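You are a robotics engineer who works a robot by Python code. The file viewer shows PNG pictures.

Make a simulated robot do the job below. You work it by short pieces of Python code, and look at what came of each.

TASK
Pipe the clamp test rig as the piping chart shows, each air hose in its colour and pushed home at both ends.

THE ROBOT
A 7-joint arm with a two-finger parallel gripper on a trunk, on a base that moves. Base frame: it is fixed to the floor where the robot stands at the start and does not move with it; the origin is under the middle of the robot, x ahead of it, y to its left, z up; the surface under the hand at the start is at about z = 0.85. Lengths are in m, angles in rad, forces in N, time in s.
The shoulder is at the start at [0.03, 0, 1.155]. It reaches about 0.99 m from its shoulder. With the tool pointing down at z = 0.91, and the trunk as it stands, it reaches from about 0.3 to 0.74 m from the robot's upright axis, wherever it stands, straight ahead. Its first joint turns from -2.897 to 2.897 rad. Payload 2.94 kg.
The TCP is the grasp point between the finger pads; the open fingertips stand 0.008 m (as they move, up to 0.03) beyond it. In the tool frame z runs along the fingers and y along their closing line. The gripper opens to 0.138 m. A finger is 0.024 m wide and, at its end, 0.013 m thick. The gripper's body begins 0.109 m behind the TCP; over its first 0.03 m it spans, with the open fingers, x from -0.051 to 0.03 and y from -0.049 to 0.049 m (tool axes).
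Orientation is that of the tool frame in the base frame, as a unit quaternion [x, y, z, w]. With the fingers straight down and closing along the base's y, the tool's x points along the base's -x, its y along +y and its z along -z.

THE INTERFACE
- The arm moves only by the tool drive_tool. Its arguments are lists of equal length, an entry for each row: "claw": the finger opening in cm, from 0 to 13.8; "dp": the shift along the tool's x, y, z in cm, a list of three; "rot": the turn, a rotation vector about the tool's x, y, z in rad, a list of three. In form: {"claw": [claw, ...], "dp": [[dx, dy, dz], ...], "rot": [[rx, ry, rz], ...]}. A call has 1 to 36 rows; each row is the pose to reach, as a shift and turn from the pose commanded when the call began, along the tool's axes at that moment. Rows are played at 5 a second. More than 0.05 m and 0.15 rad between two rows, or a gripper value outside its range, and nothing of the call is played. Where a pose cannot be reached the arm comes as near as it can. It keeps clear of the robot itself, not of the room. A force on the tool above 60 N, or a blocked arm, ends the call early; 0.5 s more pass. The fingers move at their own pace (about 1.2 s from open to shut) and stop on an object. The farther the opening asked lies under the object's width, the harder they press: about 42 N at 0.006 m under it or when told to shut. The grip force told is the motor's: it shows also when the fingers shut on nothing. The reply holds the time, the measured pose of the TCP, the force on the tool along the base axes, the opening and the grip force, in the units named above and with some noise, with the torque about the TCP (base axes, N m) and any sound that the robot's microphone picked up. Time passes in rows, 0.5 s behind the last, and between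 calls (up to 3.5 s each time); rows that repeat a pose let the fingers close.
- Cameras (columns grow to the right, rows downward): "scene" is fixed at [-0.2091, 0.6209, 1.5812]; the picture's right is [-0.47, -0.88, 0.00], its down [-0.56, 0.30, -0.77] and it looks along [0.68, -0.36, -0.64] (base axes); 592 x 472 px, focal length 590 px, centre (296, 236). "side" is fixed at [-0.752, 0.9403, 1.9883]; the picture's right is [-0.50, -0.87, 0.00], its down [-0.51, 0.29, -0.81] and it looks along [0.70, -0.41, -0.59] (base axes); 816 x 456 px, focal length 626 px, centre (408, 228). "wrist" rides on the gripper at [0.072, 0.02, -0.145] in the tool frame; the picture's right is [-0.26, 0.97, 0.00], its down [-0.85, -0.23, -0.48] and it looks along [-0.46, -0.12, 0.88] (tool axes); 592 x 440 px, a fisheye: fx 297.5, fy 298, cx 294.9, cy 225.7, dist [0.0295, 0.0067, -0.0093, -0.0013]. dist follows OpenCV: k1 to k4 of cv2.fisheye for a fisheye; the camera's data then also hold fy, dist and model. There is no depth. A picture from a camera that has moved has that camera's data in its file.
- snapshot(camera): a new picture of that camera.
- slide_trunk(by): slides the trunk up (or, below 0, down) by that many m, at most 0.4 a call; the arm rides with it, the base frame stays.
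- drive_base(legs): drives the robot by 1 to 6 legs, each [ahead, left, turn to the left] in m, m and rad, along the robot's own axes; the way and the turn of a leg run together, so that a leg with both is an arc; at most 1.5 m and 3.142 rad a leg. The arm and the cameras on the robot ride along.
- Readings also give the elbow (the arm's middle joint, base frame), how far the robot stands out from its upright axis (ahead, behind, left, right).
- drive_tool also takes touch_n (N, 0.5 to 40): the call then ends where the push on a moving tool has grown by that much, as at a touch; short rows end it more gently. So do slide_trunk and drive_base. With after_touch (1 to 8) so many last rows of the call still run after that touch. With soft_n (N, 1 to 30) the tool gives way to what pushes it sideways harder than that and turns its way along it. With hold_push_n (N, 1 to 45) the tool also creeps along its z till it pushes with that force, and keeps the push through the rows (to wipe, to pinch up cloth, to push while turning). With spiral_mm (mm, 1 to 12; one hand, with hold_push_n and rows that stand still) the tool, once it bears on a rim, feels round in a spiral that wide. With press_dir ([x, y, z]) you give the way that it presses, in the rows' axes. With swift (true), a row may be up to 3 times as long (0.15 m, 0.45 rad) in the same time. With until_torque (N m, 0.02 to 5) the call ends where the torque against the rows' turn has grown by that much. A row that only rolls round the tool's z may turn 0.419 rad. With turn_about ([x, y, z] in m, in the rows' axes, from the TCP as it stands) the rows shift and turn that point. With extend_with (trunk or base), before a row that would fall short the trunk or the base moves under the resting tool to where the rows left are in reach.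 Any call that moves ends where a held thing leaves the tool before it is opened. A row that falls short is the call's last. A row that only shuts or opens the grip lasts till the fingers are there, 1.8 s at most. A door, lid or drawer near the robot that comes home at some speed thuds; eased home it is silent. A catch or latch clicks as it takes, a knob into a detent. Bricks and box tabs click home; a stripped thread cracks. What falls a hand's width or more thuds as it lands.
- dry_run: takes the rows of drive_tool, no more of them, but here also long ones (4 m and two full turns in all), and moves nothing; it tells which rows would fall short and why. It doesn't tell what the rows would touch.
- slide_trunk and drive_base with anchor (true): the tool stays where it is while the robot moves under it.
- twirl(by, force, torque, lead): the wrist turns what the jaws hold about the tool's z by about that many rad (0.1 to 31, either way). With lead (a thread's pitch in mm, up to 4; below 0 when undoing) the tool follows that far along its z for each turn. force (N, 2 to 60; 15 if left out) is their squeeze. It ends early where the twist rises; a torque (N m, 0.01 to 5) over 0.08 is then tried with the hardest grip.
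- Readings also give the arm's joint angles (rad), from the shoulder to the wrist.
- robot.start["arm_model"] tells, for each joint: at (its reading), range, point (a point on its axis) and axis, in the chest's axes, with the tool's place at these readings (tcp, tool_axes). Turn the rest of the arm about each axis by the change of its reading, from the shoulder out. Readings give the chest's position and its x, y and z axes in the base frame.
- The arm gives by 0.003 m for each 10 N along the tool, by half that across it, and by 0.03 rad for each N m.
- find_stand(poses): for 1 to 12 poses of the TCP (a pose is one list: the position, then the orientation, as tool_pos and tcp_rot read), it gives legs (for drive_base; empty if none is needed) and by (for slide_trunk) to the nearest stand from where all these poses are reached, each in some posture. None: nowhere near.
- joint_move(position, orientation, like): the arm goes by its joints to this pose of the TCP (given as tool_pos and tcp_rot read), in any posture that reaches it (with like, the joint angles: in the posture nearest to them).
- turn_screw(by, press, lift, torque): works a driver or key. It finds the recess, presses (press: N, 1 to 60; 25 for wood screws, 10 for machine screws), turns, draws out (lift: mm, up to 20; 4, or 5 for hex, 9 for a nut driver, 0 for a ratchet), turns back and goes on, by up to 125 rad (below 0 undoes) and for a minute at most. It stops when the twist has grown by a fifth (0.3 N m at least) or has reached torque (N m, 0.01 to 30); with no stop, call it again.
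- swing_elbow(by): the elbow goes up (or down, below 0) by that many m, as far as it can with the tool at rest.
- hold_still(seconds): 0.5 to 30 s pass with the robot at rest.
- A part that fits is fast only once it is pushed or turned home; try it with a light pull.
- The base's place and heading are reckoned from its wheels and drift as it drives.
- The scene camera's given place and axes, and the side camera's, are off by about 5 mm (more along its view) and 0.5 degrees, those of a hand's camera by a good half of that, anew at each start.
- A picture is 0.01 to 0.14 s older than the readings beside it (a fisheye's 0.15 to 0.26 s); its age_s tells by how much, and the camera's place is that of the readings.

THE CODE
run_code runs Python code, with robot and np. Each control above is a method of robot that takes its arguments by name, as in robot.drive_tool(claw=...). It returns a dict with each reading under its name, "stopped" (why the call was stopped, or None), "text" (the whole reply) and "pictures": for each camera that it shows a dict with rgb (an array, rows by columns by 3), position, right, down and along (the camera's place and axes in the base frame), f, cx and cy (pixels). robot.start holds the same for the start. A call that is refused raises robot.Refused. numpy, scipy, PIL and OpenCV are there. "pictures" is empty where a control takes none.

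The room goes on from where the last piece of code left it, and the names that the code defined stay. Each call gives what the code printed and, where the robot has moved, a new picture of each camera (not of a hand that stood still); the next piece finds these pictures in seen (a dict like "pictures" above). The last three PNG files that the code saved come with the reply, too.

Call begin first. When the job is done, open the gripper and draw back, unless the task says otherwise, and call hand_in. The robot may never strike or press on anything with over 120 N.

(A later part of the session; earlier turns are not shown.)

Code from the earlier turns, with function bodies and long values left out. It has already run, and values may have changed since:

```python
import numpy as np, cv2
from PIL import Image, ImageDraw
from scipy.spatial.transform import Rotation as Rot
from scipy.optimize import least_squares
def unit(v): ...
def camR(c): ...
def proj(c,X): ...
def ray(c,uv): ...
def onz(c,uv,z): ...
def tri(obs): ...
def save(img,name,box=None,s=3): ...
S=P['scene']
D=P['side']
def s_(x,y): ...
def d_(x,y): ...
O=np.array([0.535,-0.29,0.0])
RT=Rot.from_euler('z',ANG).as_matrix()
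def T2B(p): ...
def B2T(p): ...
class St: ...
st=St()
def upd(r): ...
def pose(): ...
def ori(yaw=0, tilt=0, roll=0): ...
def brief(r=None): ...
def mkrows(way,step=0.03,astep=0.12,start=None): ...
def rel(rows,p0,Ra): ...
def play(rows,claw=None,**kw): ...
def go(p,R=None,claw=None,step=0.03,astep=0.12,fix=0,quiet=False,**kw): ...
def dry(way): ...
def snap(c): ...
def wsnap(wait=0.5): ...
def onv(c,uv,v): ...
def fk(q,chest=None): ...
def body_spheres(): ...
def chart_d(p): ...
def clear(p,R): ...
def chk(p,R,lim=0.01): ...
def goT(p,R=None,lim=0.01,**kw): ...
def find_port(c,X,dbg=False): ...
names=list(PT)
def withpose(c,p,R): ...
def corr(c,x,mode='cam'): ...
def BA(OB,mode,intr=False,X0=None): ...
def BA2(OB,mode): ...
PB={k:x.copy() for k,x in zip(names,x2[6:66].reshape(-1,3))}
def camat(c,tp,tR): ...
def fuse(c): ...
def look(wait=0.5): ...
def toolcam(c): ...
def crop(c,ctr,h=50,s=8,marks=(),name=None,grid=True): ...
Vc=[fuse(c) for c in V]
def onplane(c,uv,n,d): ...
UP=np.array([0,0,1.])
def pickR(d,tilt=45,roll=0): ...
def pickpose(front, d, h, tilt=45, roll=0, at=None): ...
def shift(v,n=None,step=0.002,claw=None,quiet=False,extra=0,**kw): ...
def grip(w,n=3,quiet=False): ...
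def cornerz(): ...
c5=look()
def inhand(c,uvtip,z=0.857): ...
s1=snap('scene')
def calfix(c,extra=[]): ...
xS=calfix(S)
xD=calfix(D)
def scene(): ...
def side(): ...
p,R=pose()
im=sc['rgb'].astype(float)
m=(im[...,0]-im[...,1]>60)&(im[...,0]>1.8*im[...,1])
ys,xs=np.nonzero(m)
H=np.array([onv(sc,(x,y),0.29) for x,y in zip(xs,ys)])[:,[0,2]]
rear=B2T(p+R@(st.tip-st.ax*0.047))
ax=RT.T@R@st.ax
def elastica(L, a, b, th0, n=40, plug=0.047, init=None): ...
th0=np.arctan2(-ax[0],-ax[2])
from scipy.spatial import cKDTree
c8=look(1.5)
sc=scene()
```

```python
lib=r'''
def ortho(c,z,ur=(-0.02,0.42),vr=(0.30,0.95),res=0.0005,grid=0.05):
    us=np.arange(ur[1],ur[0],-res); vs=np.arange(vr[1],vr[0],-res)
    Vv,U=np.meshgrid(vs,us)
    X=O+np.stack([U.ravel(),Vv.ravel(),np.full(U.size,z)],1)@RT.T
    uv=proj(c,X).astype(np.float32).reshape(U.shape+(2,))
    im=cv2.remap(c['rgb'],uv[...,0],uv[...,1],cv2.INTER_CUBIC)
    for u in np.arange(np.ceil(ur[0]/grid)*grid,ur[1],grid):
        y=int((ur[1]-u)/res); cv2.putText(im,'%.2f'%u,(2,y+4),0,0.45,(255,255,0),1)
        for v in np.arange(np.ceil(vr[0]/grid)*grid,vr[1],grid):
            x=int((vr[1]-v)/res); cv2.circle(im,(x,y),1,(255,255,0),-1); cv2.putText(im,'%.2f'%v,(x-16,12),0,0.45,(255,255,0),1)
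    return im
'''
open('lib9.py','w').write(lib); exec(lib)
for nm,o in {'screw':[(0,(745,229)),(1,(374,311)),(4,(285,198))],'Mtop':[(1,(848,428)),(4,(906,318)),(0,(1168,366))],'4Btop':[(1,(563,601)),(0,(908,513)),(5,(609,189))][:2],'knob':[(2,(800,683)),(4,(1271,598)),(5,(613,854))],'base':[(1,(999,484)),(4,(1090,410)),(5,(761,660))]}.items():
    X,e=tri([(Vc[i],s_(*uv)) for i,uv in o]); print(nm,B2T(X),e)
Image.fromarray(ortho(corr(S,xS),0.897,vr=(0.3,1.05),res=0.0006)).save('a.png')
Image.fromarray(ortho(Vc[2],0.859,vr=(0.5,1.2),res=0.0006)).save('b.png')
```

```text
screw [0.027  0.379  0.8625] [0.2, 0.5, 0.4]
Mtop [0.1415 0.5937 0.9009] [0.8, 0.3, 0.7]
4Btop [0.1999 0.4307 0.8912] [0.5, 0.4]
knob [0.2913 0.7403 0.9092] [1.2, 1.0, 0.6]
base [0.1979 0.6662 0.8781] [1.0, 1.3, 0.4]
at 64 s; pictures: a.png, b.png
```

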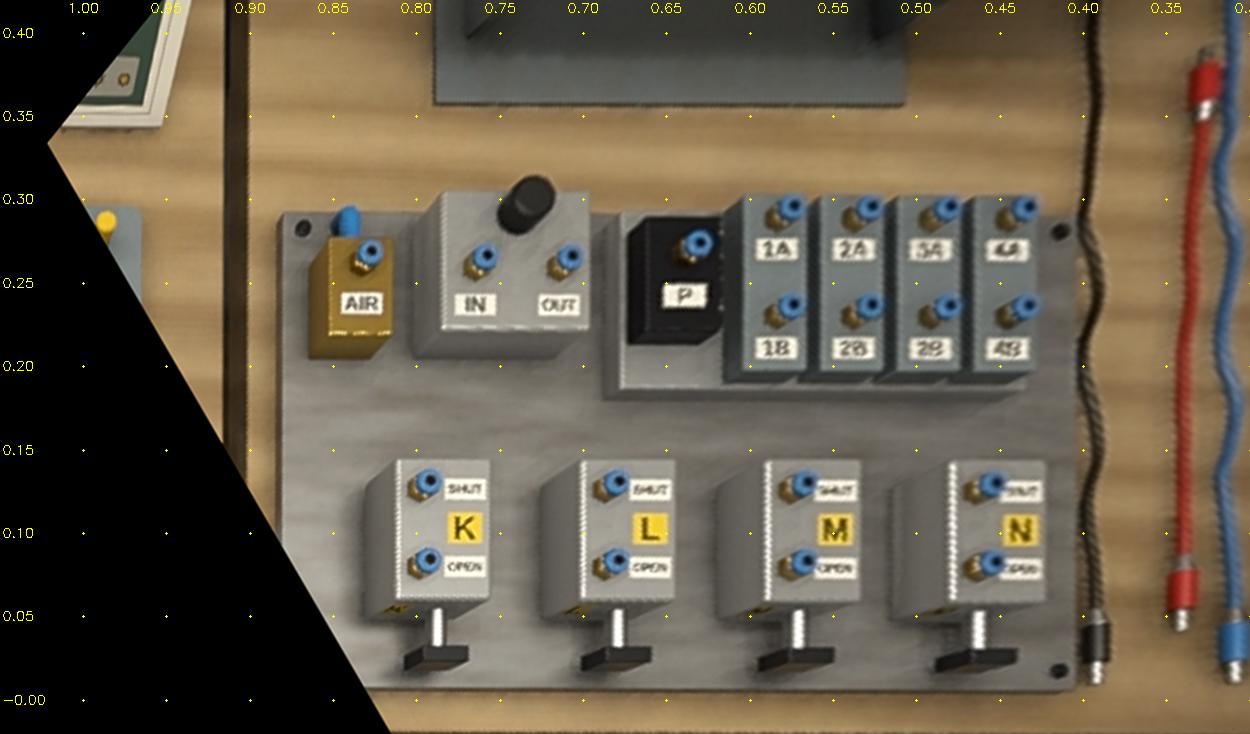

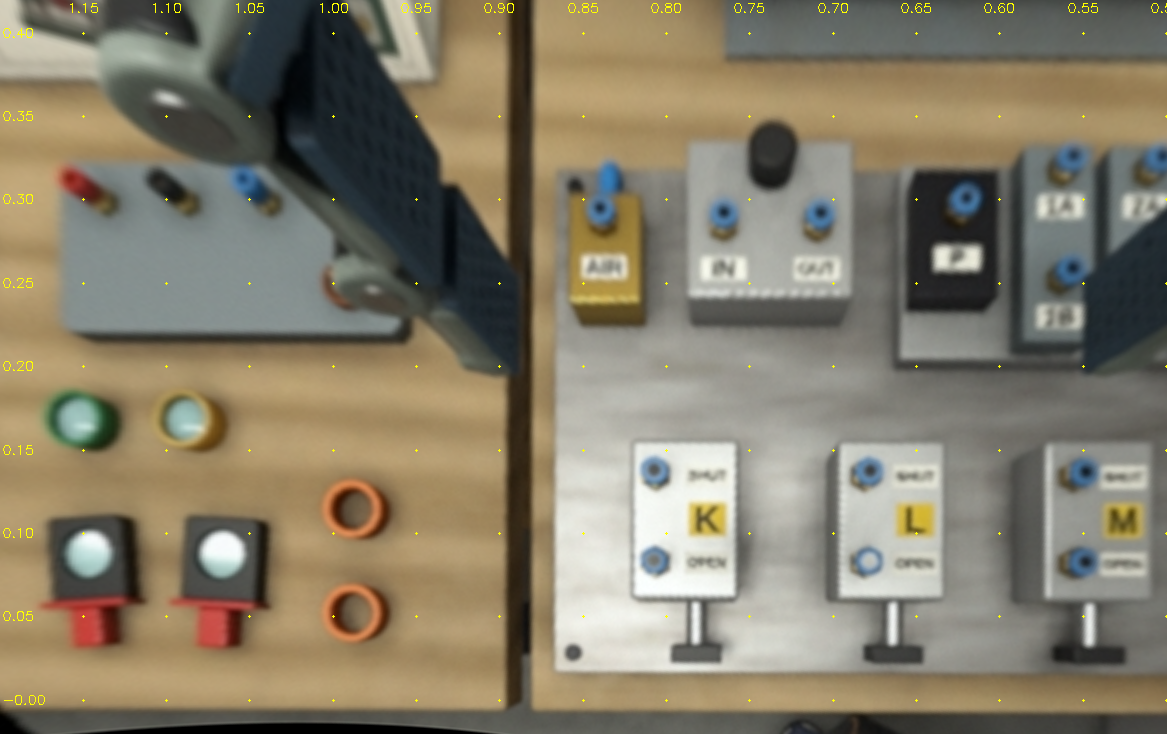

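```python
lib=r'''
def insR(yaw,lean=0,az=0):
    # tool orientation that makes the held plug point straight down (its rear leaning by 'lean' deg toward azimuth az)
    R=ori(yaw,45); a=R@st.ax; v=np.cross(a,-UP)
    R=Rot.from_rotvec(unit(v)*np.arcsin(min(1,np.linalg.norm(v)))).as_matrix()@R if np.linalg.norm(v)>1e-9 else R
    h=RT@np.array([np.cos(np.radians(az)),np.sin(np.radians(az)),0])
    return Rot.from_rotvec(np.cross(UP,h)*np.radians(lean)).as_matrix()@R
def tippose(X,R): return X-R@st.tip,R
def tipT():
    p,R=pose(); return B2T(p+R@st.tip)
def tipgo(XT,R,**kw):
    p,R=tippose(T2B(XT),R); return goT(B2T(p),R,**kw)
'''
open('lib10.py','w').write(lib); exec(lib)
for k,yaws in [('AIR',[0,-20]),('Ko',[-45,0]),('Lo',[-20,0,20,45]),('Mo',[0,20,45]),('Ms',[0,20]),('No',[0,30,60]),('2B',[0,30])]:
    for y in yaws:
        print(k,y,end=': '); dry([tippose(PB[k]+[0,0,0.05],insR(y)),tippose(PB[k]-[0,0,0.015],insR(y))])
```

```text
AIR 0: every row is in reach
AIR -20: would fall short: row 1, 2 (row 1: the arm would meet the robot's body; short by 0.361 m and 0.227 rad; another posture of the arm reaches the last pose; with extend_with the robot looks for a place from which the rows are in reach)
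Ko -45: would fall short: row 1, 2 (row 1: the arm would meet the robot's body; short by 0.424 m and 0.611 rad; another posture of the arm reaches the last pose; with extend_with the robot looks for a place from which the rows are in reach)
Ko 0: would fall short: row 1, 2 (row 1: joint 4 at its end (1 is at the shoulder); short by 0.361 m and 0.0 rad; another posture of the arm reaches the last pose; with extend_with the robot looks for a place from which the rows are in reach)
Lo -20: would fall short: row 1, 2 (row 1: joint 4 at its end (1 is at the shoulder); short by 0.291 m and 0.227 rad; another posture of the arm reaches the last pose; with extend_with the robot looks for a place from which the rows are in reach)
Lo 0: would fall short: row 1, 2 (row 1: joint 4 at its end (1 is at the shoulder); short by 0.277 m and 0.0 rad; the last pose is in reach with the trunk moved by -0.2 m; with extend_with the robot looks for a place from which the rows are in reach)
Lo 20: would fall short: row 1, 2 (row 1: joint 4 at its end (1 is at the shoulder); short by 0.259 m and 0.209 rad; the last pose is in reach with the trunk moved by -0.25 m; with extend_with the robot looks for a place from which the rows are in reach)
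Lo 45: would fall short: row 1, 2 (row 1: joint 4 at its end (1 is at the shoulder); short by 0.209 m and 0.384 rad; the last pose is in reach with the trunk moved by -0.2 m; with extend_with the robot looks for a place from which the rows are in reach)
Mo 0: would fall short: row 1, 2 (row 1: joint 4 at its end (1 is at the shoulder); short by 0.202 m and 0.0 rad; the last pose is in reach with the trunk moved by -0.25 m; with extend_with the robot looks for a place from which the rows are in reach)
Mo 20: would fall short: row 1, 2 (row 1: joint 4 at its end (1 is at the shoulder); short by 0.177 m and 0.192 rad; the last pose is in reach with the trunk moved by -0.25 m; with extend_with the robot looks for a place from which the rows are in reach)
Mo 45: would fall short: row 1, 2 (row 1: joint 4 at its end (1 is at the shoulder); short by 0.111 m and 0.262 rad; the last pose is in reach with the trunk moved by -0.2 m; with extend_with the robot looks for a place from which the rows are in reach)
Ms 0: would fall short: row 1, 2 (row 1: joint 4 at its end (1 is at the shoulder); short by 0.17 m and 0.0 rad; the last pose is in reach with the trunk moved by -0.25 m; with extend_with the robot looks for a place from which the rows are in reach)
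Ms 20: would fall short: row 1, 2 (row 1: joint 4 at its end (1 is at the shoulder); short by 0.14 m and 0.157 rad; the last pose is in reach with the trunk moved by -0.25 m; with extend_with the robot looks for a place from which the rows are in reach)
No 0: would fall short: row 1, 2 (row 1: joint 4 at its end (1 is at the shoulder); short by 0.133 m and 0.0 rad; the last pose is in reach with the trunk moved by -0.25 m; with extend_with the robot looks for a place from which the rows are in reach)
No 30: would fall short: row 1, 2 (row 1: joint 4 at its end (1 is at the shoulder); short by 0.07 m and 0.14 rad; the last pose is in reach with the trunk moved by -0.2 m; with extend_with the robot looks for a place from which the rows are in reach)
No 60: every row is in reach
2B 0: every row is in reach
2B 30: every row is in reach
at 64 s; pictures: scene, wrist, side
```

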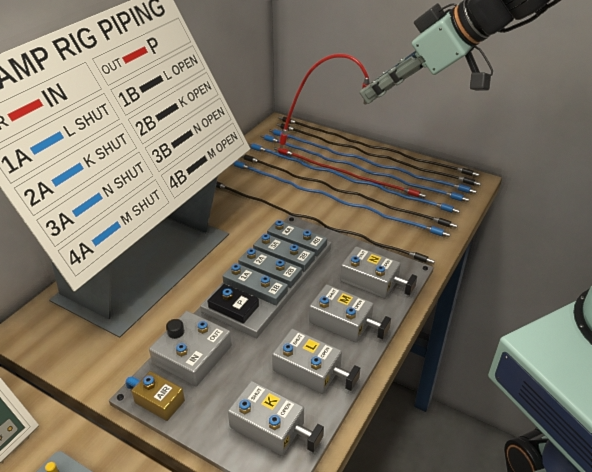

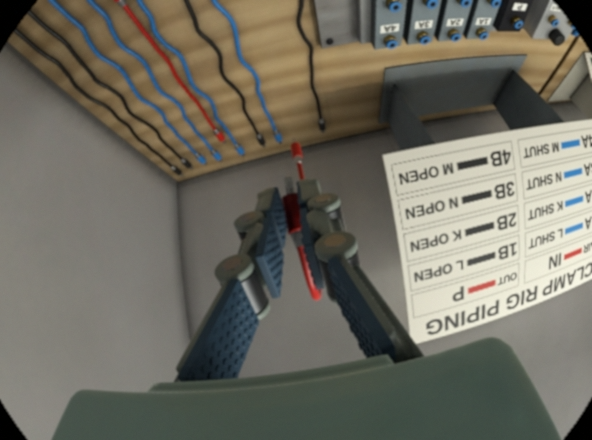

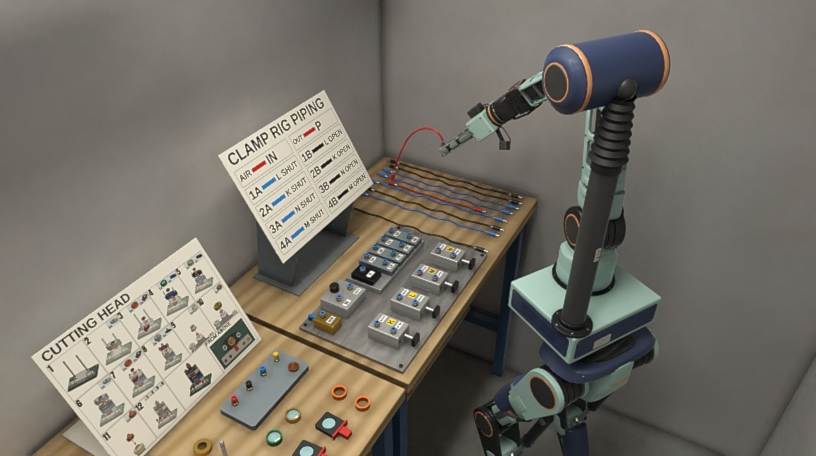

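```python
tipgo([0.19,0.36,1.12],insR(10,30,-90),step=0.015,astep=0.05)
look(1.5); sc=scene()
save(sc['rgb'],'a.png',(260,0,560,300),3)
dry([tippose(T2B([0.19,0.6,1.12]),insR(10,30,-90)),tippose(T2B([0.19,0.80,1.12]),insR(10,30,-90)),tippose(T2B([0.19,0.80,1.02]),insR(10,30,-90)),tippose(T2B([0.265,0.83,0.93]),insR(0))])
```

```text
t 66.4 T [0.1665 0.3361 1.1521] zT [ 0.703  0.46  -0.543] F_T [ 0.5  0.  -0.7] w 0.0129 g 42.1 q [0.407, 0.204, 0.101, 2.075, 1.166, 1.101, -1.513]  
   >> joints allow a turn about the tool's z of: [4.538, -1.396]
every row is in reach
at 68 s; pictures: scene, wrist, side, a.png
```

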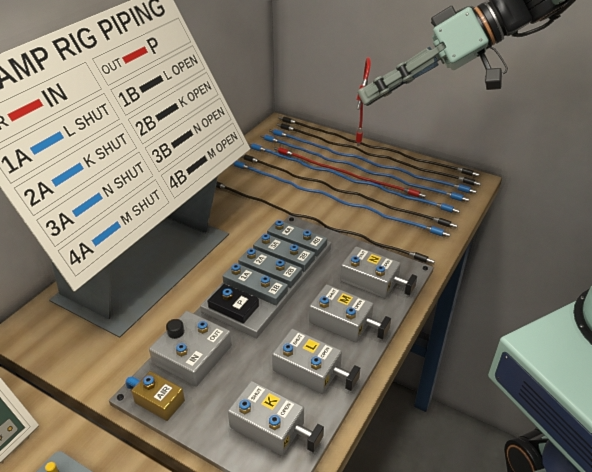

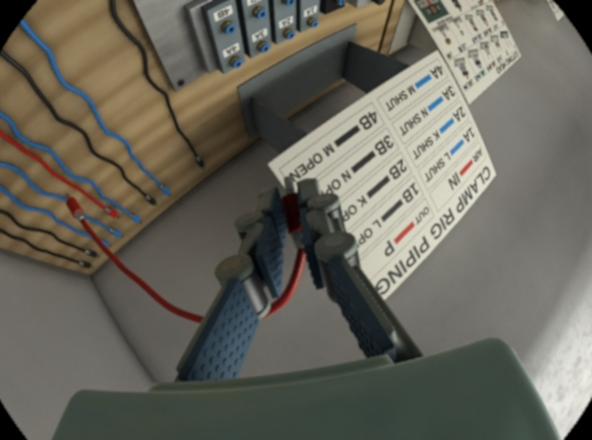

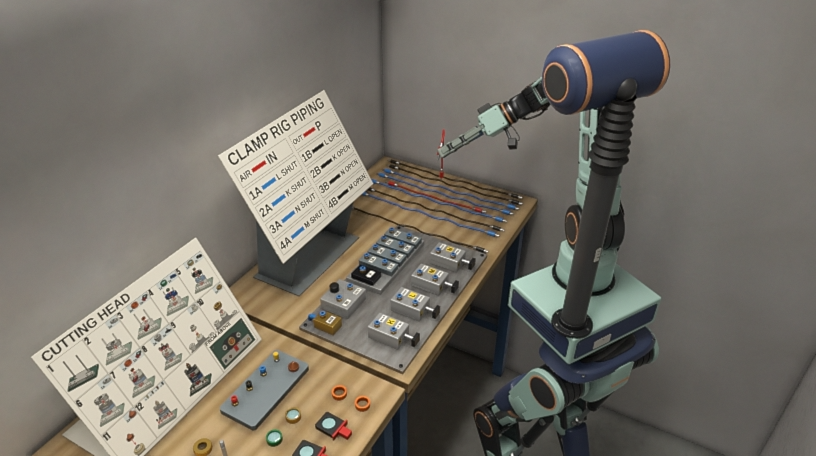

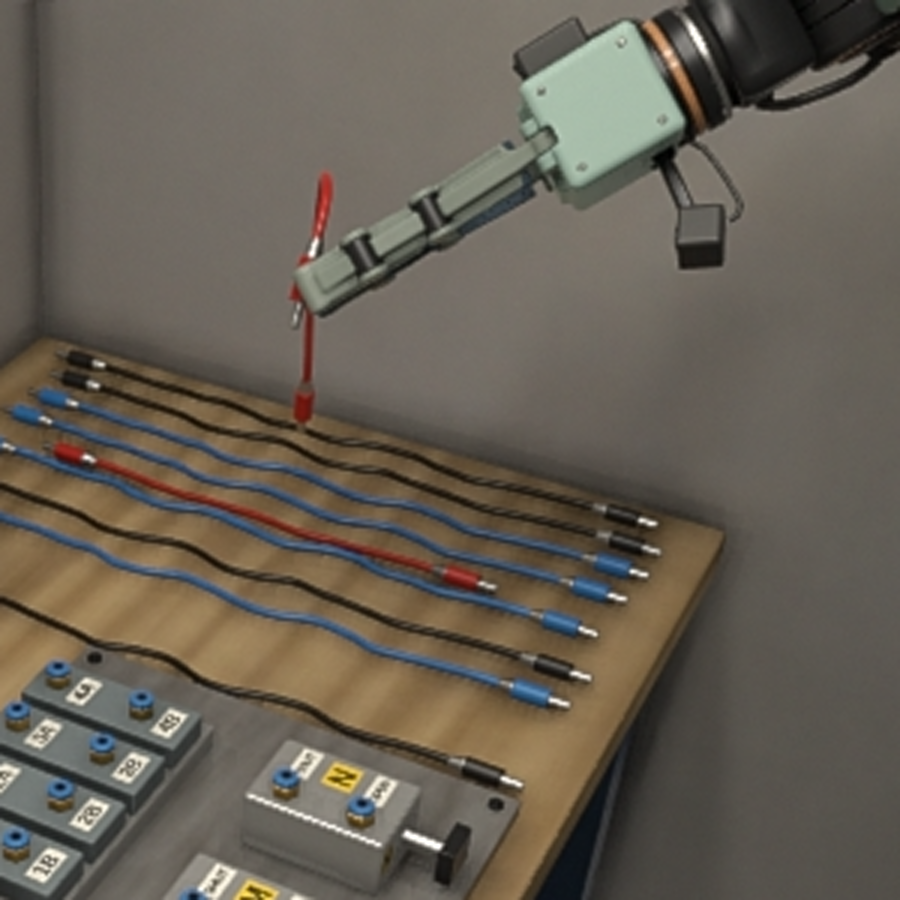

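```python
X,e=tri([(st.c,(72.5,204)),(sc,(360.8,135))]); print(B2T(X),e,B2T(X)-tipT())
tipgo([0.17,0.79,1.10],insR(10,30,-90),step=0.015,astep=0.05)
look(1.5); sc=scene()
print(tipT())
```

```text
[0.2473 0.1926 0.9725] [2.3, 1.2] [ 0.0583 -0.1667 -0.1488]
t 80.4 T [0.1496 0.7681 1.1324] zT [ 0.7    0.464 -0.543] F_T [-0.6  1.1 -0.2] w 0.0129 g 41.8 q [0.532, 0.497, 1.792, 2.464, 0.923, -0.482, -0.572]  
   >> joints allow a turn about the tool's z of: [4.712, -3.665]
[0.1704 0.7908 1.103 ]
at 82 s; pictures: scene, wrist, side
```

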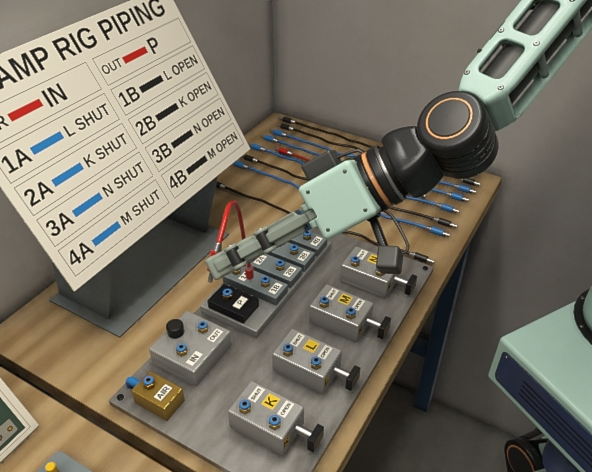

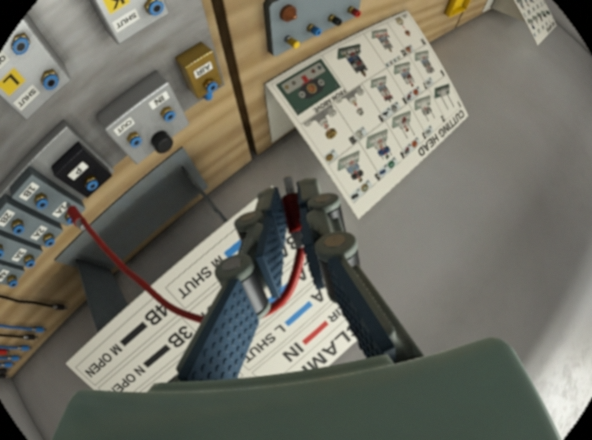

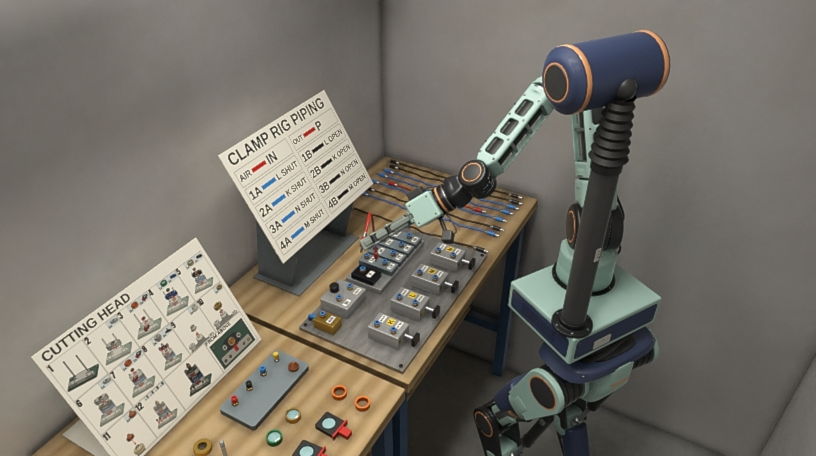

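```python
tipgo([0.18,0.79,1.09],insR(0,30,-118),step=0.015,astep=0.05)
c=look(1.5); sc=scene()
print(tipT())
save(sc['rgb'],'a.png',(180,170,380,370),4)
```

```text
t 87.1 T [0.15   0.7733 1.1148] zT [ 0.854  0.26  -0.45 ] F_T [ 0.9 -0.4 -0.4] w 0.0129 g 41.9 q [0.038, 0.4, 1.487, 2.501, 0.925, -0.925, -0.312]  
   >> joints allow a turn about the tool's z of: [4.363, -2.967]
[0.1807 0.7895 1.0869]
at 89 s; pictures: scene, wrist, side, a.png
```

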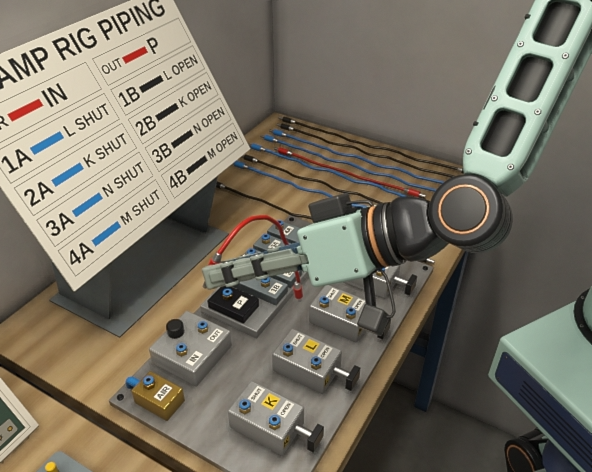

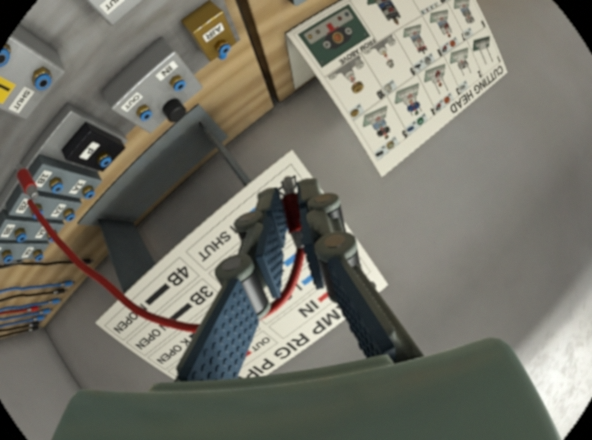

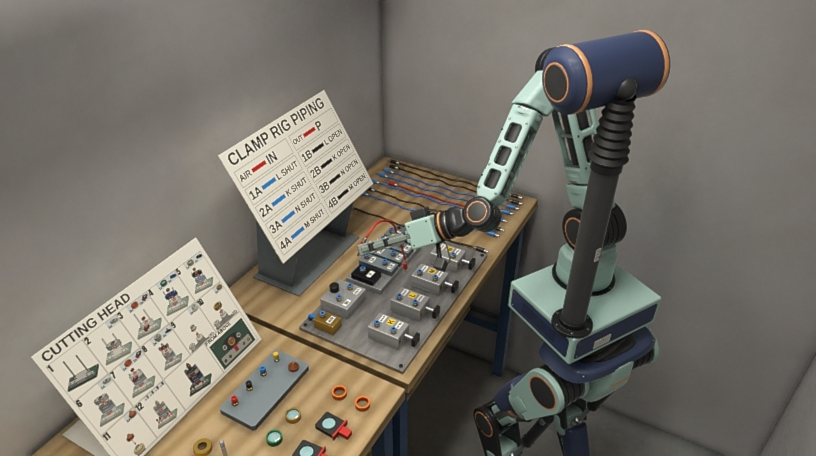

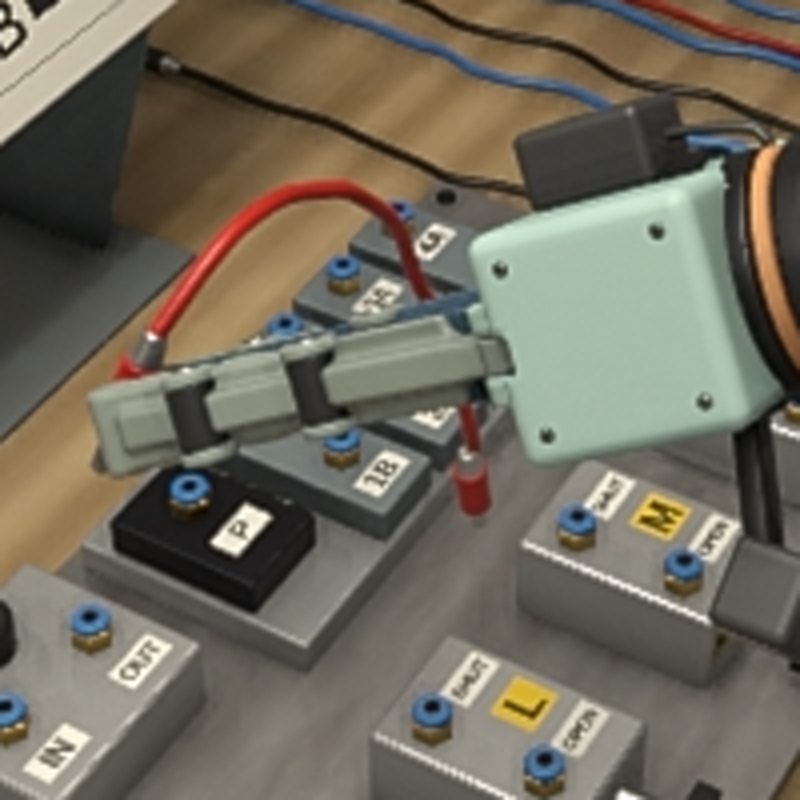

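```python
X,e=tri([(c,(25,178)),(sc,(297.7,291.7))]); XT=B2T(X); print(XT,e,XT-tipT())
dv=np.array([0.168-XT[0],0.60-XT[1],0]); print(dv)
t0=tipT()
dry([tippose(T2B(t0+dv),pose()[1]),tippose(T2B(t0+dv+[0,0,0.861+0.025-XT[2]]),pose()[1]),tippose(T2B([0.25,0.82,0.97]),insR(0,15,-110)),tippose(T2B([0.265,0.83,0.93]),insR(0))])
```

```text
[0.1496 0.6199 0.9471] [2.8, 1.6] [-0.0311 -0.1696 -0.1398]
[ 0.0184 -0.0199  0.    ]
every row is in reach
at 92 s; pictures: scene, wrist, side
```

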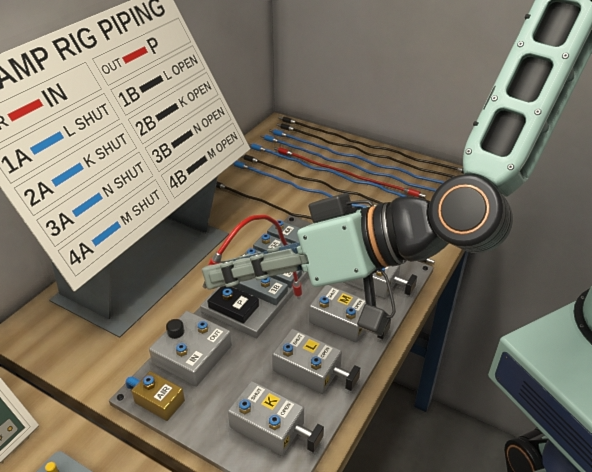

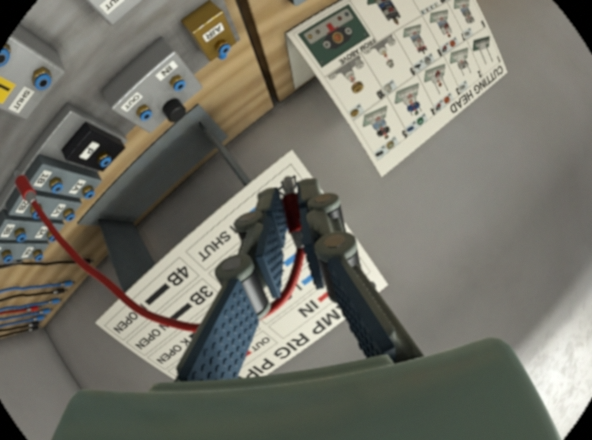

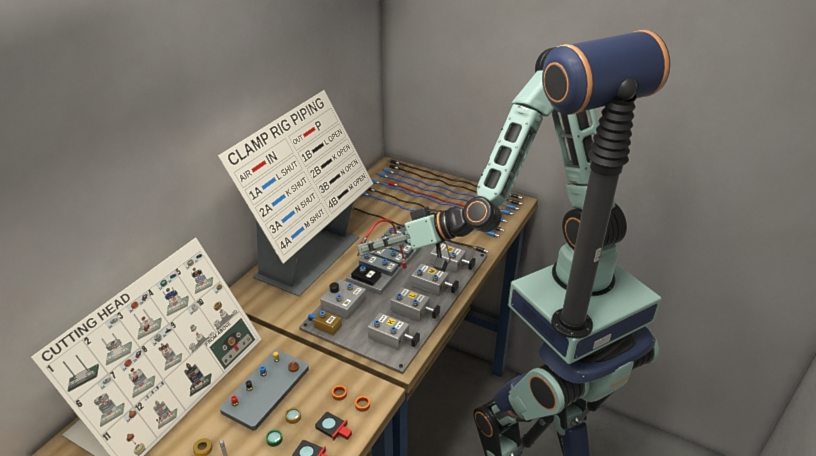

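```python
R=pose()[1]
tipgo(t0+dv+[0.003,0,-0.02],R,step=0.006)
upd(robot.hold_still(seconds=2))
tipgo(t0+dv+[0.003,0,-0.07],R,step=0.006)
s1=scene()
tipgo([0.24,0.81,0.98],insR(0,15,-110),step=0.006,astep=0.03)
s2=scene()
A=B2T(PB['AIR'])
tipgo(A+[0,0,0.022],insR(0),step=0.006,astep=0.03)
c=look(1.0); sc=scene()
Image.fromarray(np.hstack([cv2.resize(s['rgb'][200:420,110:360],None,fx=2.2,fy=2.2,interpolation=cv2.INTER_CUBIC) for s in (s1,s2,sc)])).save('a.png')
crop(c,(290,175),50,8,[proj(c,PB['AIR']),(proj(toolcam(c),st.tip),(255,0,255))],'b.png');
```

```text
t 97.2 T [0.1715 0.7545 1.0958] zT [ 0.852  0.263 -0.453] F_T [ 1.3  0.2 -0.9] w 0.0129 g 41.9 q [0.026, 0.482, 1.377, 2.505, 0.789, -0.941, -0.3]  
   >> joints allow a turn about the tool's z of: [4.538, -3.142]
t 101.3 T [0.1724 0.7542 1.046 ] zT [ 0.852  0.267 -0.45 ] F_T [-0.4 -0.2 -0.2] w 0.0129 g 41.6 q [-0.143, 0.672, 1.189, 2.525, 0.639, -1.131, -0.262]  
   >> joints allow a turn about the tool's z of: [4.538, -3.316]
t 104.2 T [0.2127 0.8008 1.0135] zT [ 0.772  0.166 -0.614] F_T [-0.1 -1.   0. ] w 0.0129 g 41.9 q [-0.37, 0.721, 1.065, 2.222, 0.988, -0.972, -0.654]  
   >> joints allow a turn about the tool's z of: [4.712, -2.618]
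t 106.8 T [0.2441 0.829  0.9627] zT [ 0.709  0.001 -0.705] F_T [-0.   0.5  0.3] w 0.0129 g 41.4 q [-0.614, 0.866, 0.911, 1.932, 1.244, -1.04, -1.052]  
   >> joints allow a turn about the tool's z of: [4.887, -1.92]
at 108 s; pictures: scene, wrist, side, a.png, b.png
```

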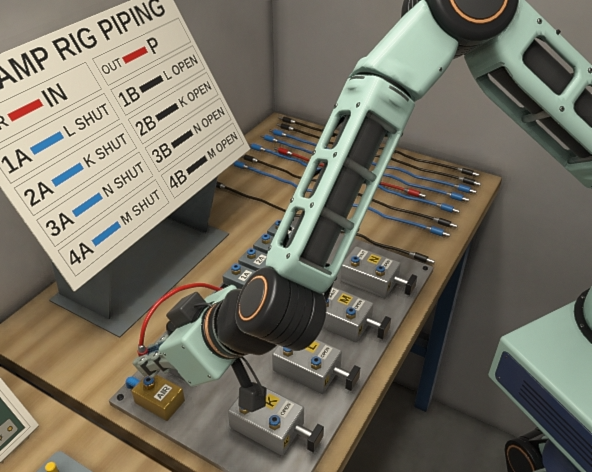

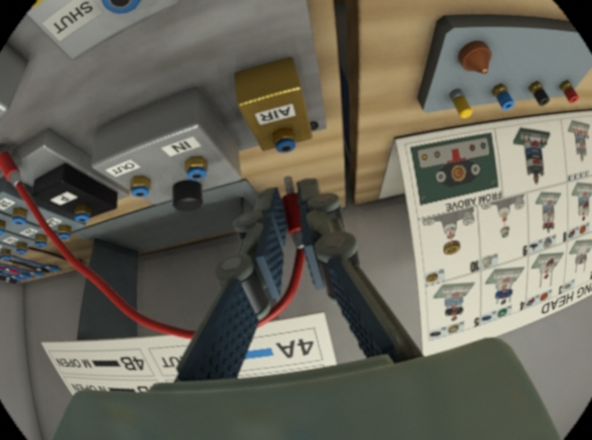

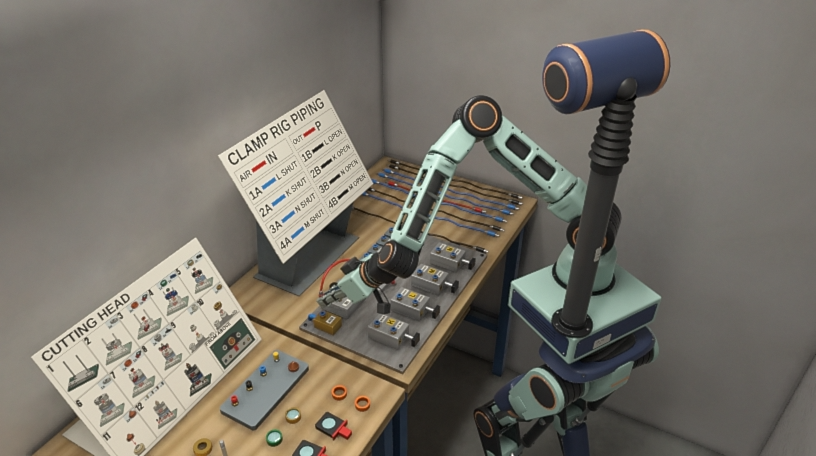

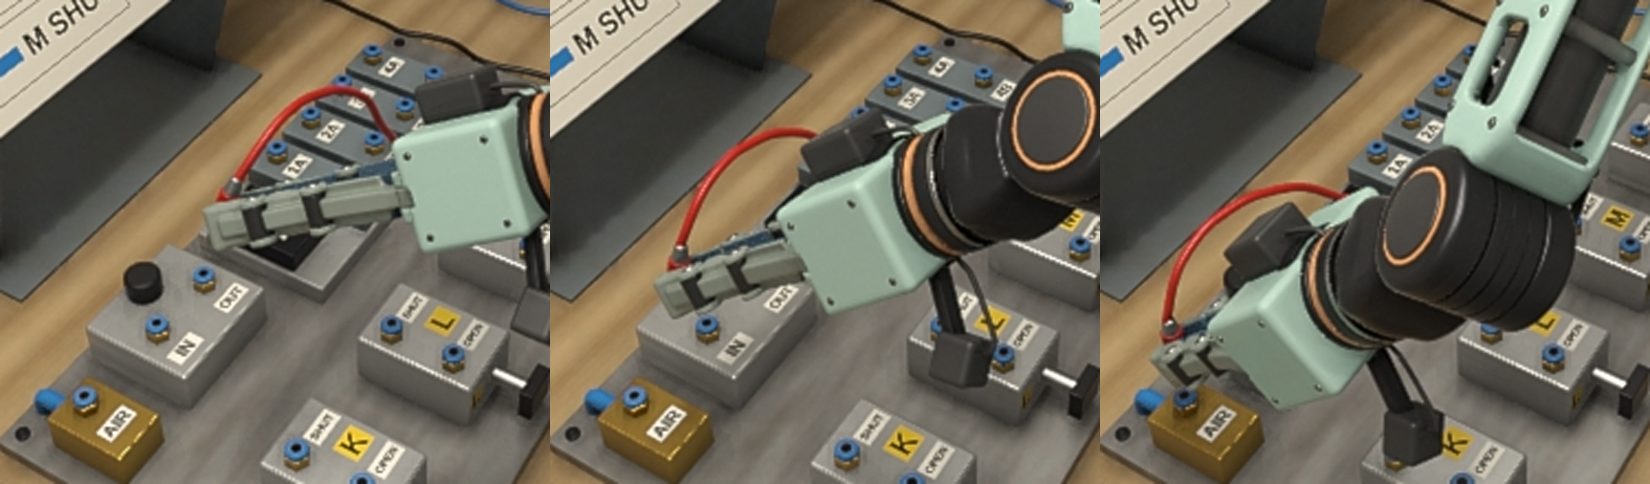

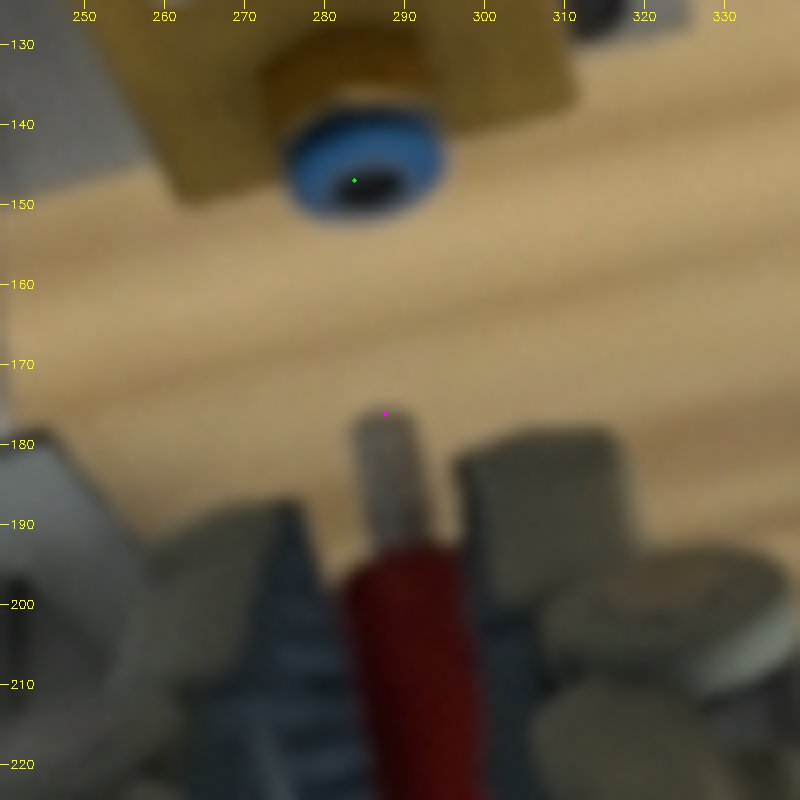

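```python
lib=r'''
st.used=set()
def localize(c,skip=(),sp=0.001,sr=0.003,verbose=True):
    cc=c
    for it in range(2):
        ob=[]
        for k in names:
            if k in st.used or k in skip: continue
            f=find_port(cc,PB[k])
            if f is None: continue
            v=unit(cc['position']-PB[k]); ex=abs(v[2])+0.36*np.sqrt(1-v[2]**2)
            if 0.75<f[1]/ex<1.3: ob.append((k,f[0]))
        def mk(x): return camat(c,c['tp']+x[:3],Rot.from_rotvec(x[3:]).as_matrix()@c['tR'])
        def res(x):
            m=mk(x); return np.concatenate([(proj(m,PB[k])-uv)/0.25 for k,uv in ob]+[x/np.array([sp]*3+[sr]*3)])
        s=least_squares(res,np.zeros(6),loss='soft_l1',x_scale=1e-3); cc=mk(s.x)
    if verbose: print('loc',(RT.T@s.x[:3]*1000).round(1),(RT.T@s.x[3:]*1000).round(1),' '.join('%s:%.1f'%(k,np.linalg.norm(proj(cc,PB[k])-uv)) for k,uv in ob))
    cc['ob']=dict(ob)
    return cc
'''
open('lib11.py','w').write(lib); exec(lib)
VL=[localize(v,skip=['AIR']) for v in Vc]
cl=localize(c,skip=['AIR'])
ims=[]
for v in [VL[2],VL[3],VL[7],VL[8],VL[9],cl]:
    ims.append(crop(v,proj(v,PB['AIR']),20,10,[proj(v,PB['AIR']+[0,0,0.002])]))
Image.fromarray(np.vstack([np.hstack(ims[:3]),np.hstack(ims[3:])])).save('a.png')
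print([proj(v,PB['AIR']+[0,0,0.002]).round(1) for v in [VL[2],VL[3],VL[7],VL[8],VL[9],cl]])
```

```text
loc [-0.3  0.1 -0.4] [ 0.1  0.4 -1.7] Ms:0.0 Ls:0.2 Ks:0.2 4B:0.2 3B:0.2 2A:0.4 OUT:0.1
loc [-0.5 -1.   0.6] [ 1.   1.  -0.7] No:0.1 Ns:0.1 Ms:0.1 Ls:0.0 Ko:0.2 Ks:0.0 4B:0.1 3B:0.2 2B:0.1 1B:0.1 1A:0.3 P:0.2
loc [-0.2 -0.1  0.6] [-2.   0.4  0.6] No:0.1 Ns:0.1 Mo:0.0 Ms:0.0 Ls:0.1 Ks:0.1 2A:0.2 1B:0.1 P:0.3 OUT:0.1 IN:0.0
loc [-0.7 -0.4  0.3] [-1.4  0.9 -0.1] No:0.1 Ns:0.1 Mo:0.0 Ms:0.1 Lo:0.1 Ls:0.1 Ko:0.1 Ks:0.1 4B:0.1 3B:0.1 3A:0.3 2B:0.1 1B:0.2 1A:0.1 OUT:0.1
loc [-0.1 -0.1  0.4] [ 1.4 -0.3 -0.6] No:0.1 Ns:0.1 Mo:0.1 Ms:0.2 Lo:0.1 Ls:0.1 Ko:0.1 Ks:0.2 3B:0.1 3A:0.2 P:0.3 OUT:0.2 IN:0.2
loc [ 0.  -1.1  0.4] [2.1 1.5 0.4] No:0.0 Ns:0.1 Mo:0.1 Lo:0.1 4B:0.2 4A:0.1 3B:0.2 3A:0.2 2B:0.1 2A:0.2 1A:0.2 OUT:0.4
loc [ 0.4 -0.   0.2] [-0.3 -0.1  2.5] Mo:0.1 Ms:0.2 Lo:0.1 Ls:0.1 2B:0.1 2A:0.3 1B:0.1 P:0.3 IN:8.5
loc [ 0.2 -0.4  0.2] [ 0.1  1.  -0.9] Ko:0.0 OUT:0.0
loc [0. 0. 0.] [0. 0. 0.] 
loc [-0.6 -1.5 -0.2] [-0.8 -1.   1.2] Ko:0.1 Ks:0.0 IN:0.0
loc [0.  0.2 0.2] [-4.   0.4  0.4] Lo:0.1 Ls:0.1 P:0.1 OUT:0.5 IN:1.8
loc [-0.1 -0.5  0.8] [-0.5  1.4  1.4] Lo:0.3 Ls:0.2 P:0.0
loc [-0.4 -0.6  0.3] [1.1 0.7 0.1] No:0.3 Ns:0.8 Mo:0.5 Ms:0.2 Lo:0.3 Ls:0.0 4A:0.1 3B:0.4 3A:0.3 2B:0.2 2A:0.2 1B:0.1 P:0.1
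loc [-1.4 -0.7  0.5] [-0.7 -0.4  1.9] No:0.1 Ns:0.1 Mo:0.1 Ms:0.1 4B:0.1 3B:0.1 2B:0.1 1B:0.1
loc [-0.1  0.  -1.1] [ 1.7  0.8 -1.8] No:0.1 Mo:0.1 Ls:0.2 4B:0.0 4A:0.1 3A:0.1 1B:0.2 P:0.1
loc [ 0.2 -0.4 -0.9] [-0.9 -0.8  1.3] No:0.1 4A:0.1 3B:0.2
loc [-0.5 -0.8  0.7] [-1.3  0.1 -0.8] P:0.1
[array([382.4, 238.7]), array([397.7, 250.4]), array([232.6, 155.3]), array([188.2,  85.8]), array([ 91.8, 148.9]), array([285.6, 148.7])]
at 108 s; pictures: a.png
```

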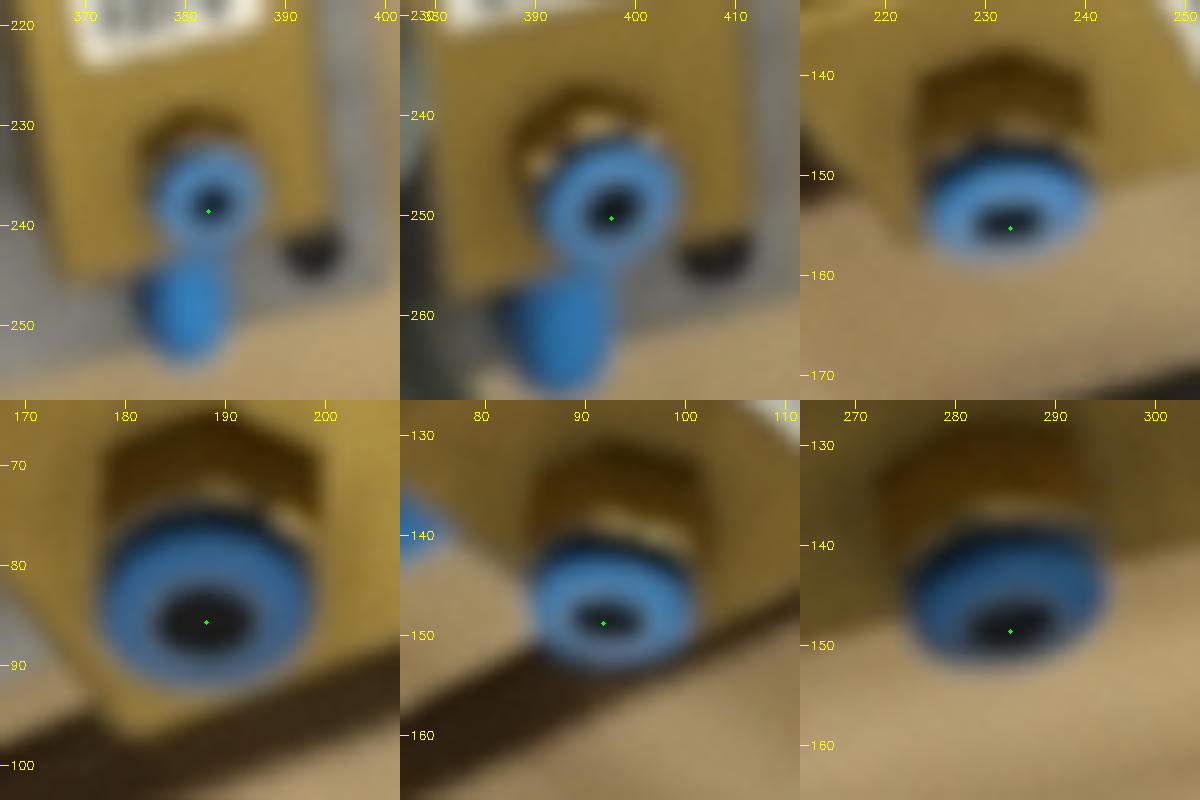

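```python
X,e=tri(list(zip([VL[2],VL[3],VL[7],VL[8],VL[9],cl],[(382.6,238.0),(397.8,249.6),(232.4,154.9),(188.1,85.9),(92.2,148.5),(285.1,148.2)])));print(B2T(X),e)
PB['AIR']=X-[0,0,0.002]
lib=r'''
def mouth(k): return PB[k]+[0,0,0.002]
def err(c,k):
    return (c['tp']+c['tR']@st.tip)-mouth(k)
def align(k,h,n=2,fixrot=True):
    for i in range(n):
        c=localize(look(),verbose=False)
        e=err(c,k)-[0,0,h]; a=c['tR']@st.ax
        print('align',(RT.T@e*1000).round(2),'axis',(RT.T@a).round(3),list(c['ob']))
        rv=np.cross(a,-UP) if fixrot else np.zeros(3)
        if np.linalg.norm(e[:2])<0.0004 and abs(e[2])<0.002 and np.linalg.norm(rv)<0.008: break
        R=c['tR']; m=max(2,int(np.linalg.norm(e)/0.004)+1)
        upd(robot.drive_tool(claw=[st.claw]*m,dp=[list(map(float,R.T@(-e)*100*j/m)) for j in range(1,m+1)],rot=[list(map(float,R.T@rv*j/m)) for j in range(1,m+1)],turn_about=list(map(float,st.tip))))
    return c
def depth(k):
    p,R=pose(); return (RT.T@(p+R@st.tip-mouth(k))*1000).round(1)
'''
open('lib12.py','w').write(lib); exec(lib)
align('AIR',0.005,3)
c=localize(look()); print(err(c,'AIR')@RT)
r=shift([0,0,-0.018],step=0.001,touch_n=4)
print(depth('AIR'),r['torque'])
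c2=look()
Image.fromarray(np.hstack([crop(x,(290,180),35,10,[proj(x,mouth('AIR')),(proj(toolcam(x),st.tip),(255,0,255))]) for x in (c,c2)])).save('a.png')
```

```text
[0.2648 0.8305 0.905 ] [0.4, 0.4, 0.4, 0.7, 0.1, 0.7]
align [ 0.55 -2.05 15.99] axis [-0.003 -0.009 -1.   ] ['P', 'IN']
align [-0.68  0.39 -0.04] axis [ 0.004 -0.001 -1.   ] ['P']
align [-0.61  0.28  0.31] axis [ 0.004 -0.001 -1.   ] ['P', 'IN']
loc [-0.3 -0.3 -0. ] [-0.1  0.1 -0.6] P:0.0
[ 0.0013 -0.0008  0.0047]
t 119.0 T [0.2453 0.8296 0.9404] zT [ 0.706  0.008 -0.708] F_T [-0.3  1.  -0.1] w 0.0129 g 41.2 q [-0.623, 0.92, 0.895, 1.927, 1.187, -1.045, -1.011] STOP stopped in row 12: the force on the tool changed by as much as was asked; the commanded pose now lies on the row's line, as far along as the tool got
   >> joints allow a turn about the tool's z of: [4.712, -2.094] | stopped in row 12: the force on the tool changed by as much as was asked; the commanded pose now lies on the row's line, as far along as the tool got
[ 2.9 -0.1 -2.9] [0.06, 0.02, 0.0]
at 119 s; pictures: scene, wrist, side, a.png
```

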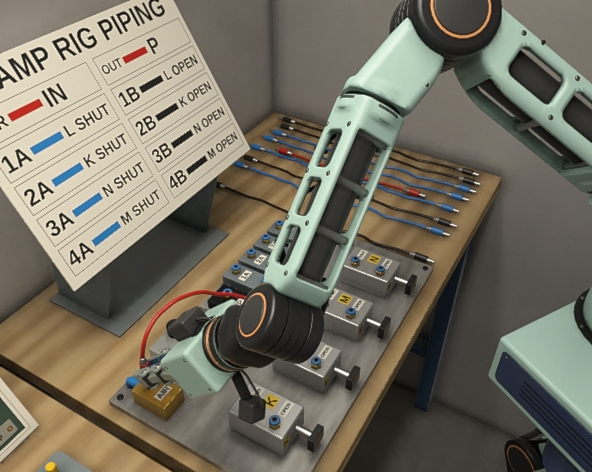

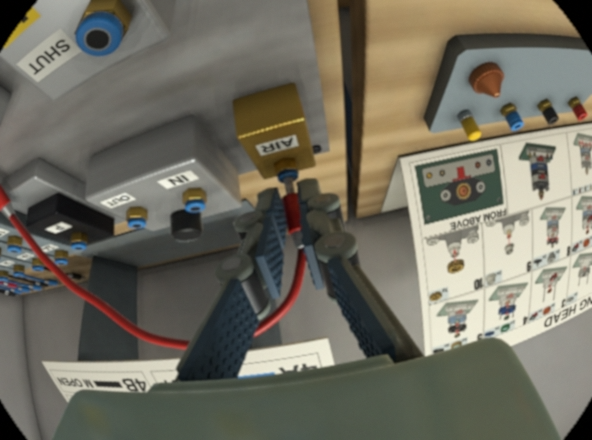

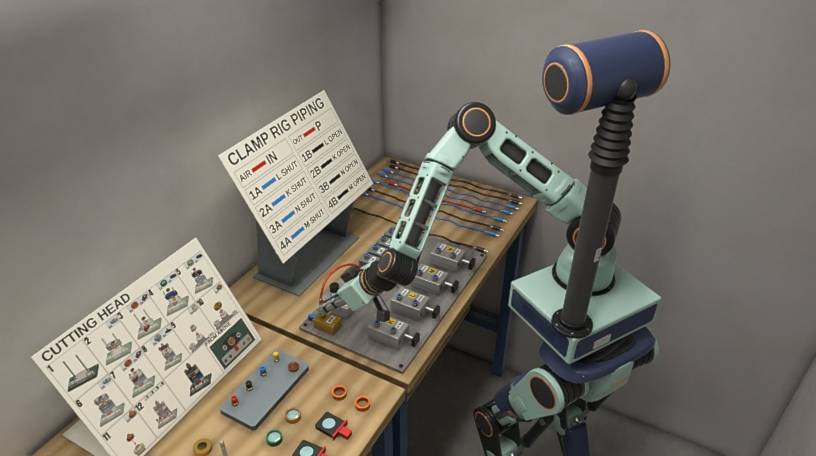

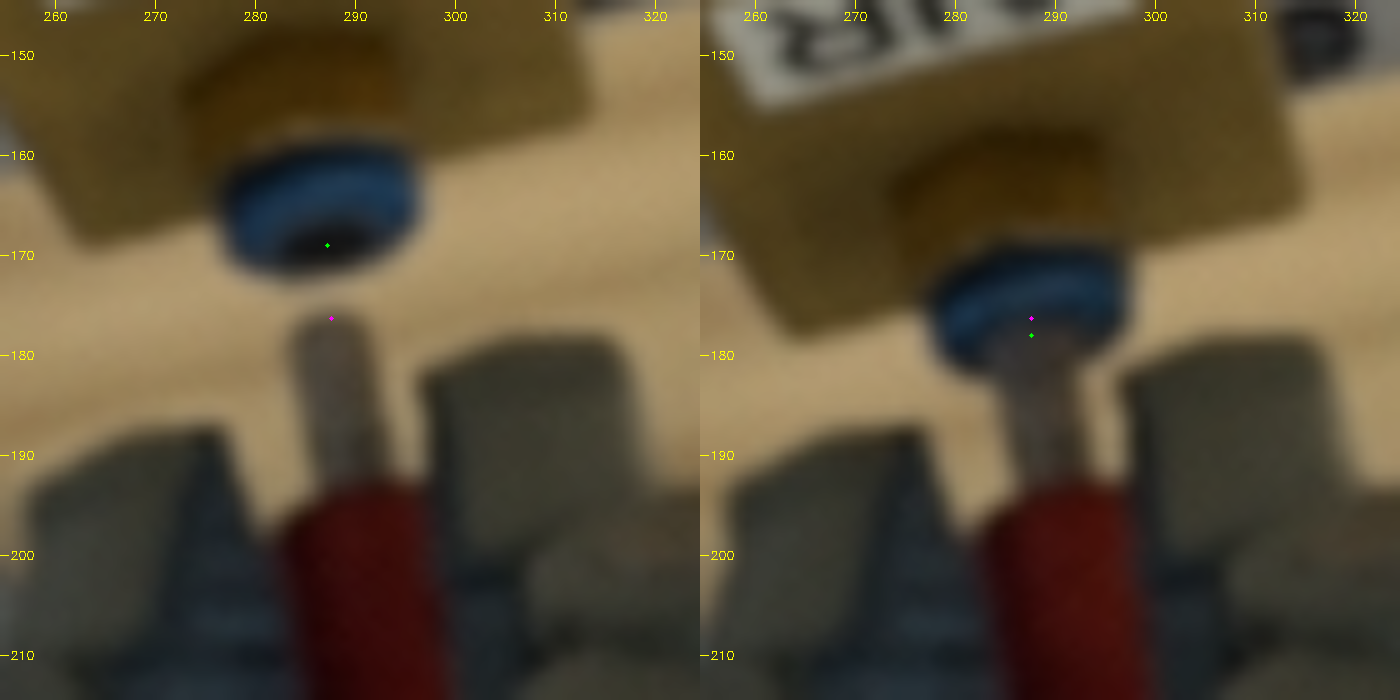

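```python
def rd(k):
    c=look(0.6); r=st.r
    print('err',(RT.T@err(c,k)*1000).round(1),'F',(RT.T@np.array(r['contact_force'])).round(1),'M',(RT.T@np.array(r['torque'])).round(2),[l for l in r['text'].split('\n') if 'sound' in l or 'heard' in l or 'click' in l]); return c
cs=[rd('AIR')]
for i in range(4):
    r=shift([0,0,-0.001],n=1,quiet=True)
    if 'click' in r['text']: print(r['text'])
    cs.append(rd('AIR'))
    if st.r['contact_force'][2]>14: break
Image.fromarray(np.hstack([crop(x,(290,190),25,6,[proj(x,mouth('AIR')),(proj(toolcam(x),st.tip),(255,0,255))]) for x in cs])).save('a.png')
```

```text
err [ 2.6 -0.2 -2.3] F [-1.   0.9 -0.4] M [0.09 0.04 0.06] []
err [ 1.7 -0.1 -2.5] F [-1.5  2.7  1.2] M [ 0.12 -0.    0.04] []
err [ 2.6 -0.4 -2.9] F [-1.1  2.   4. ] M [ 0.15 -0.07  0.08] []
err [ 1.7 -0.  -2.4] F [-1.7  2.1  5.3] M [ 0.09 -0.06  0.04] []
err [ 0.8  1.1 -5.6] F [-2.3  2.8  3.8] M [ 0.12 -0.03  0.04] []
at 124 s; pictures: scene, wrist, side, a.png
```

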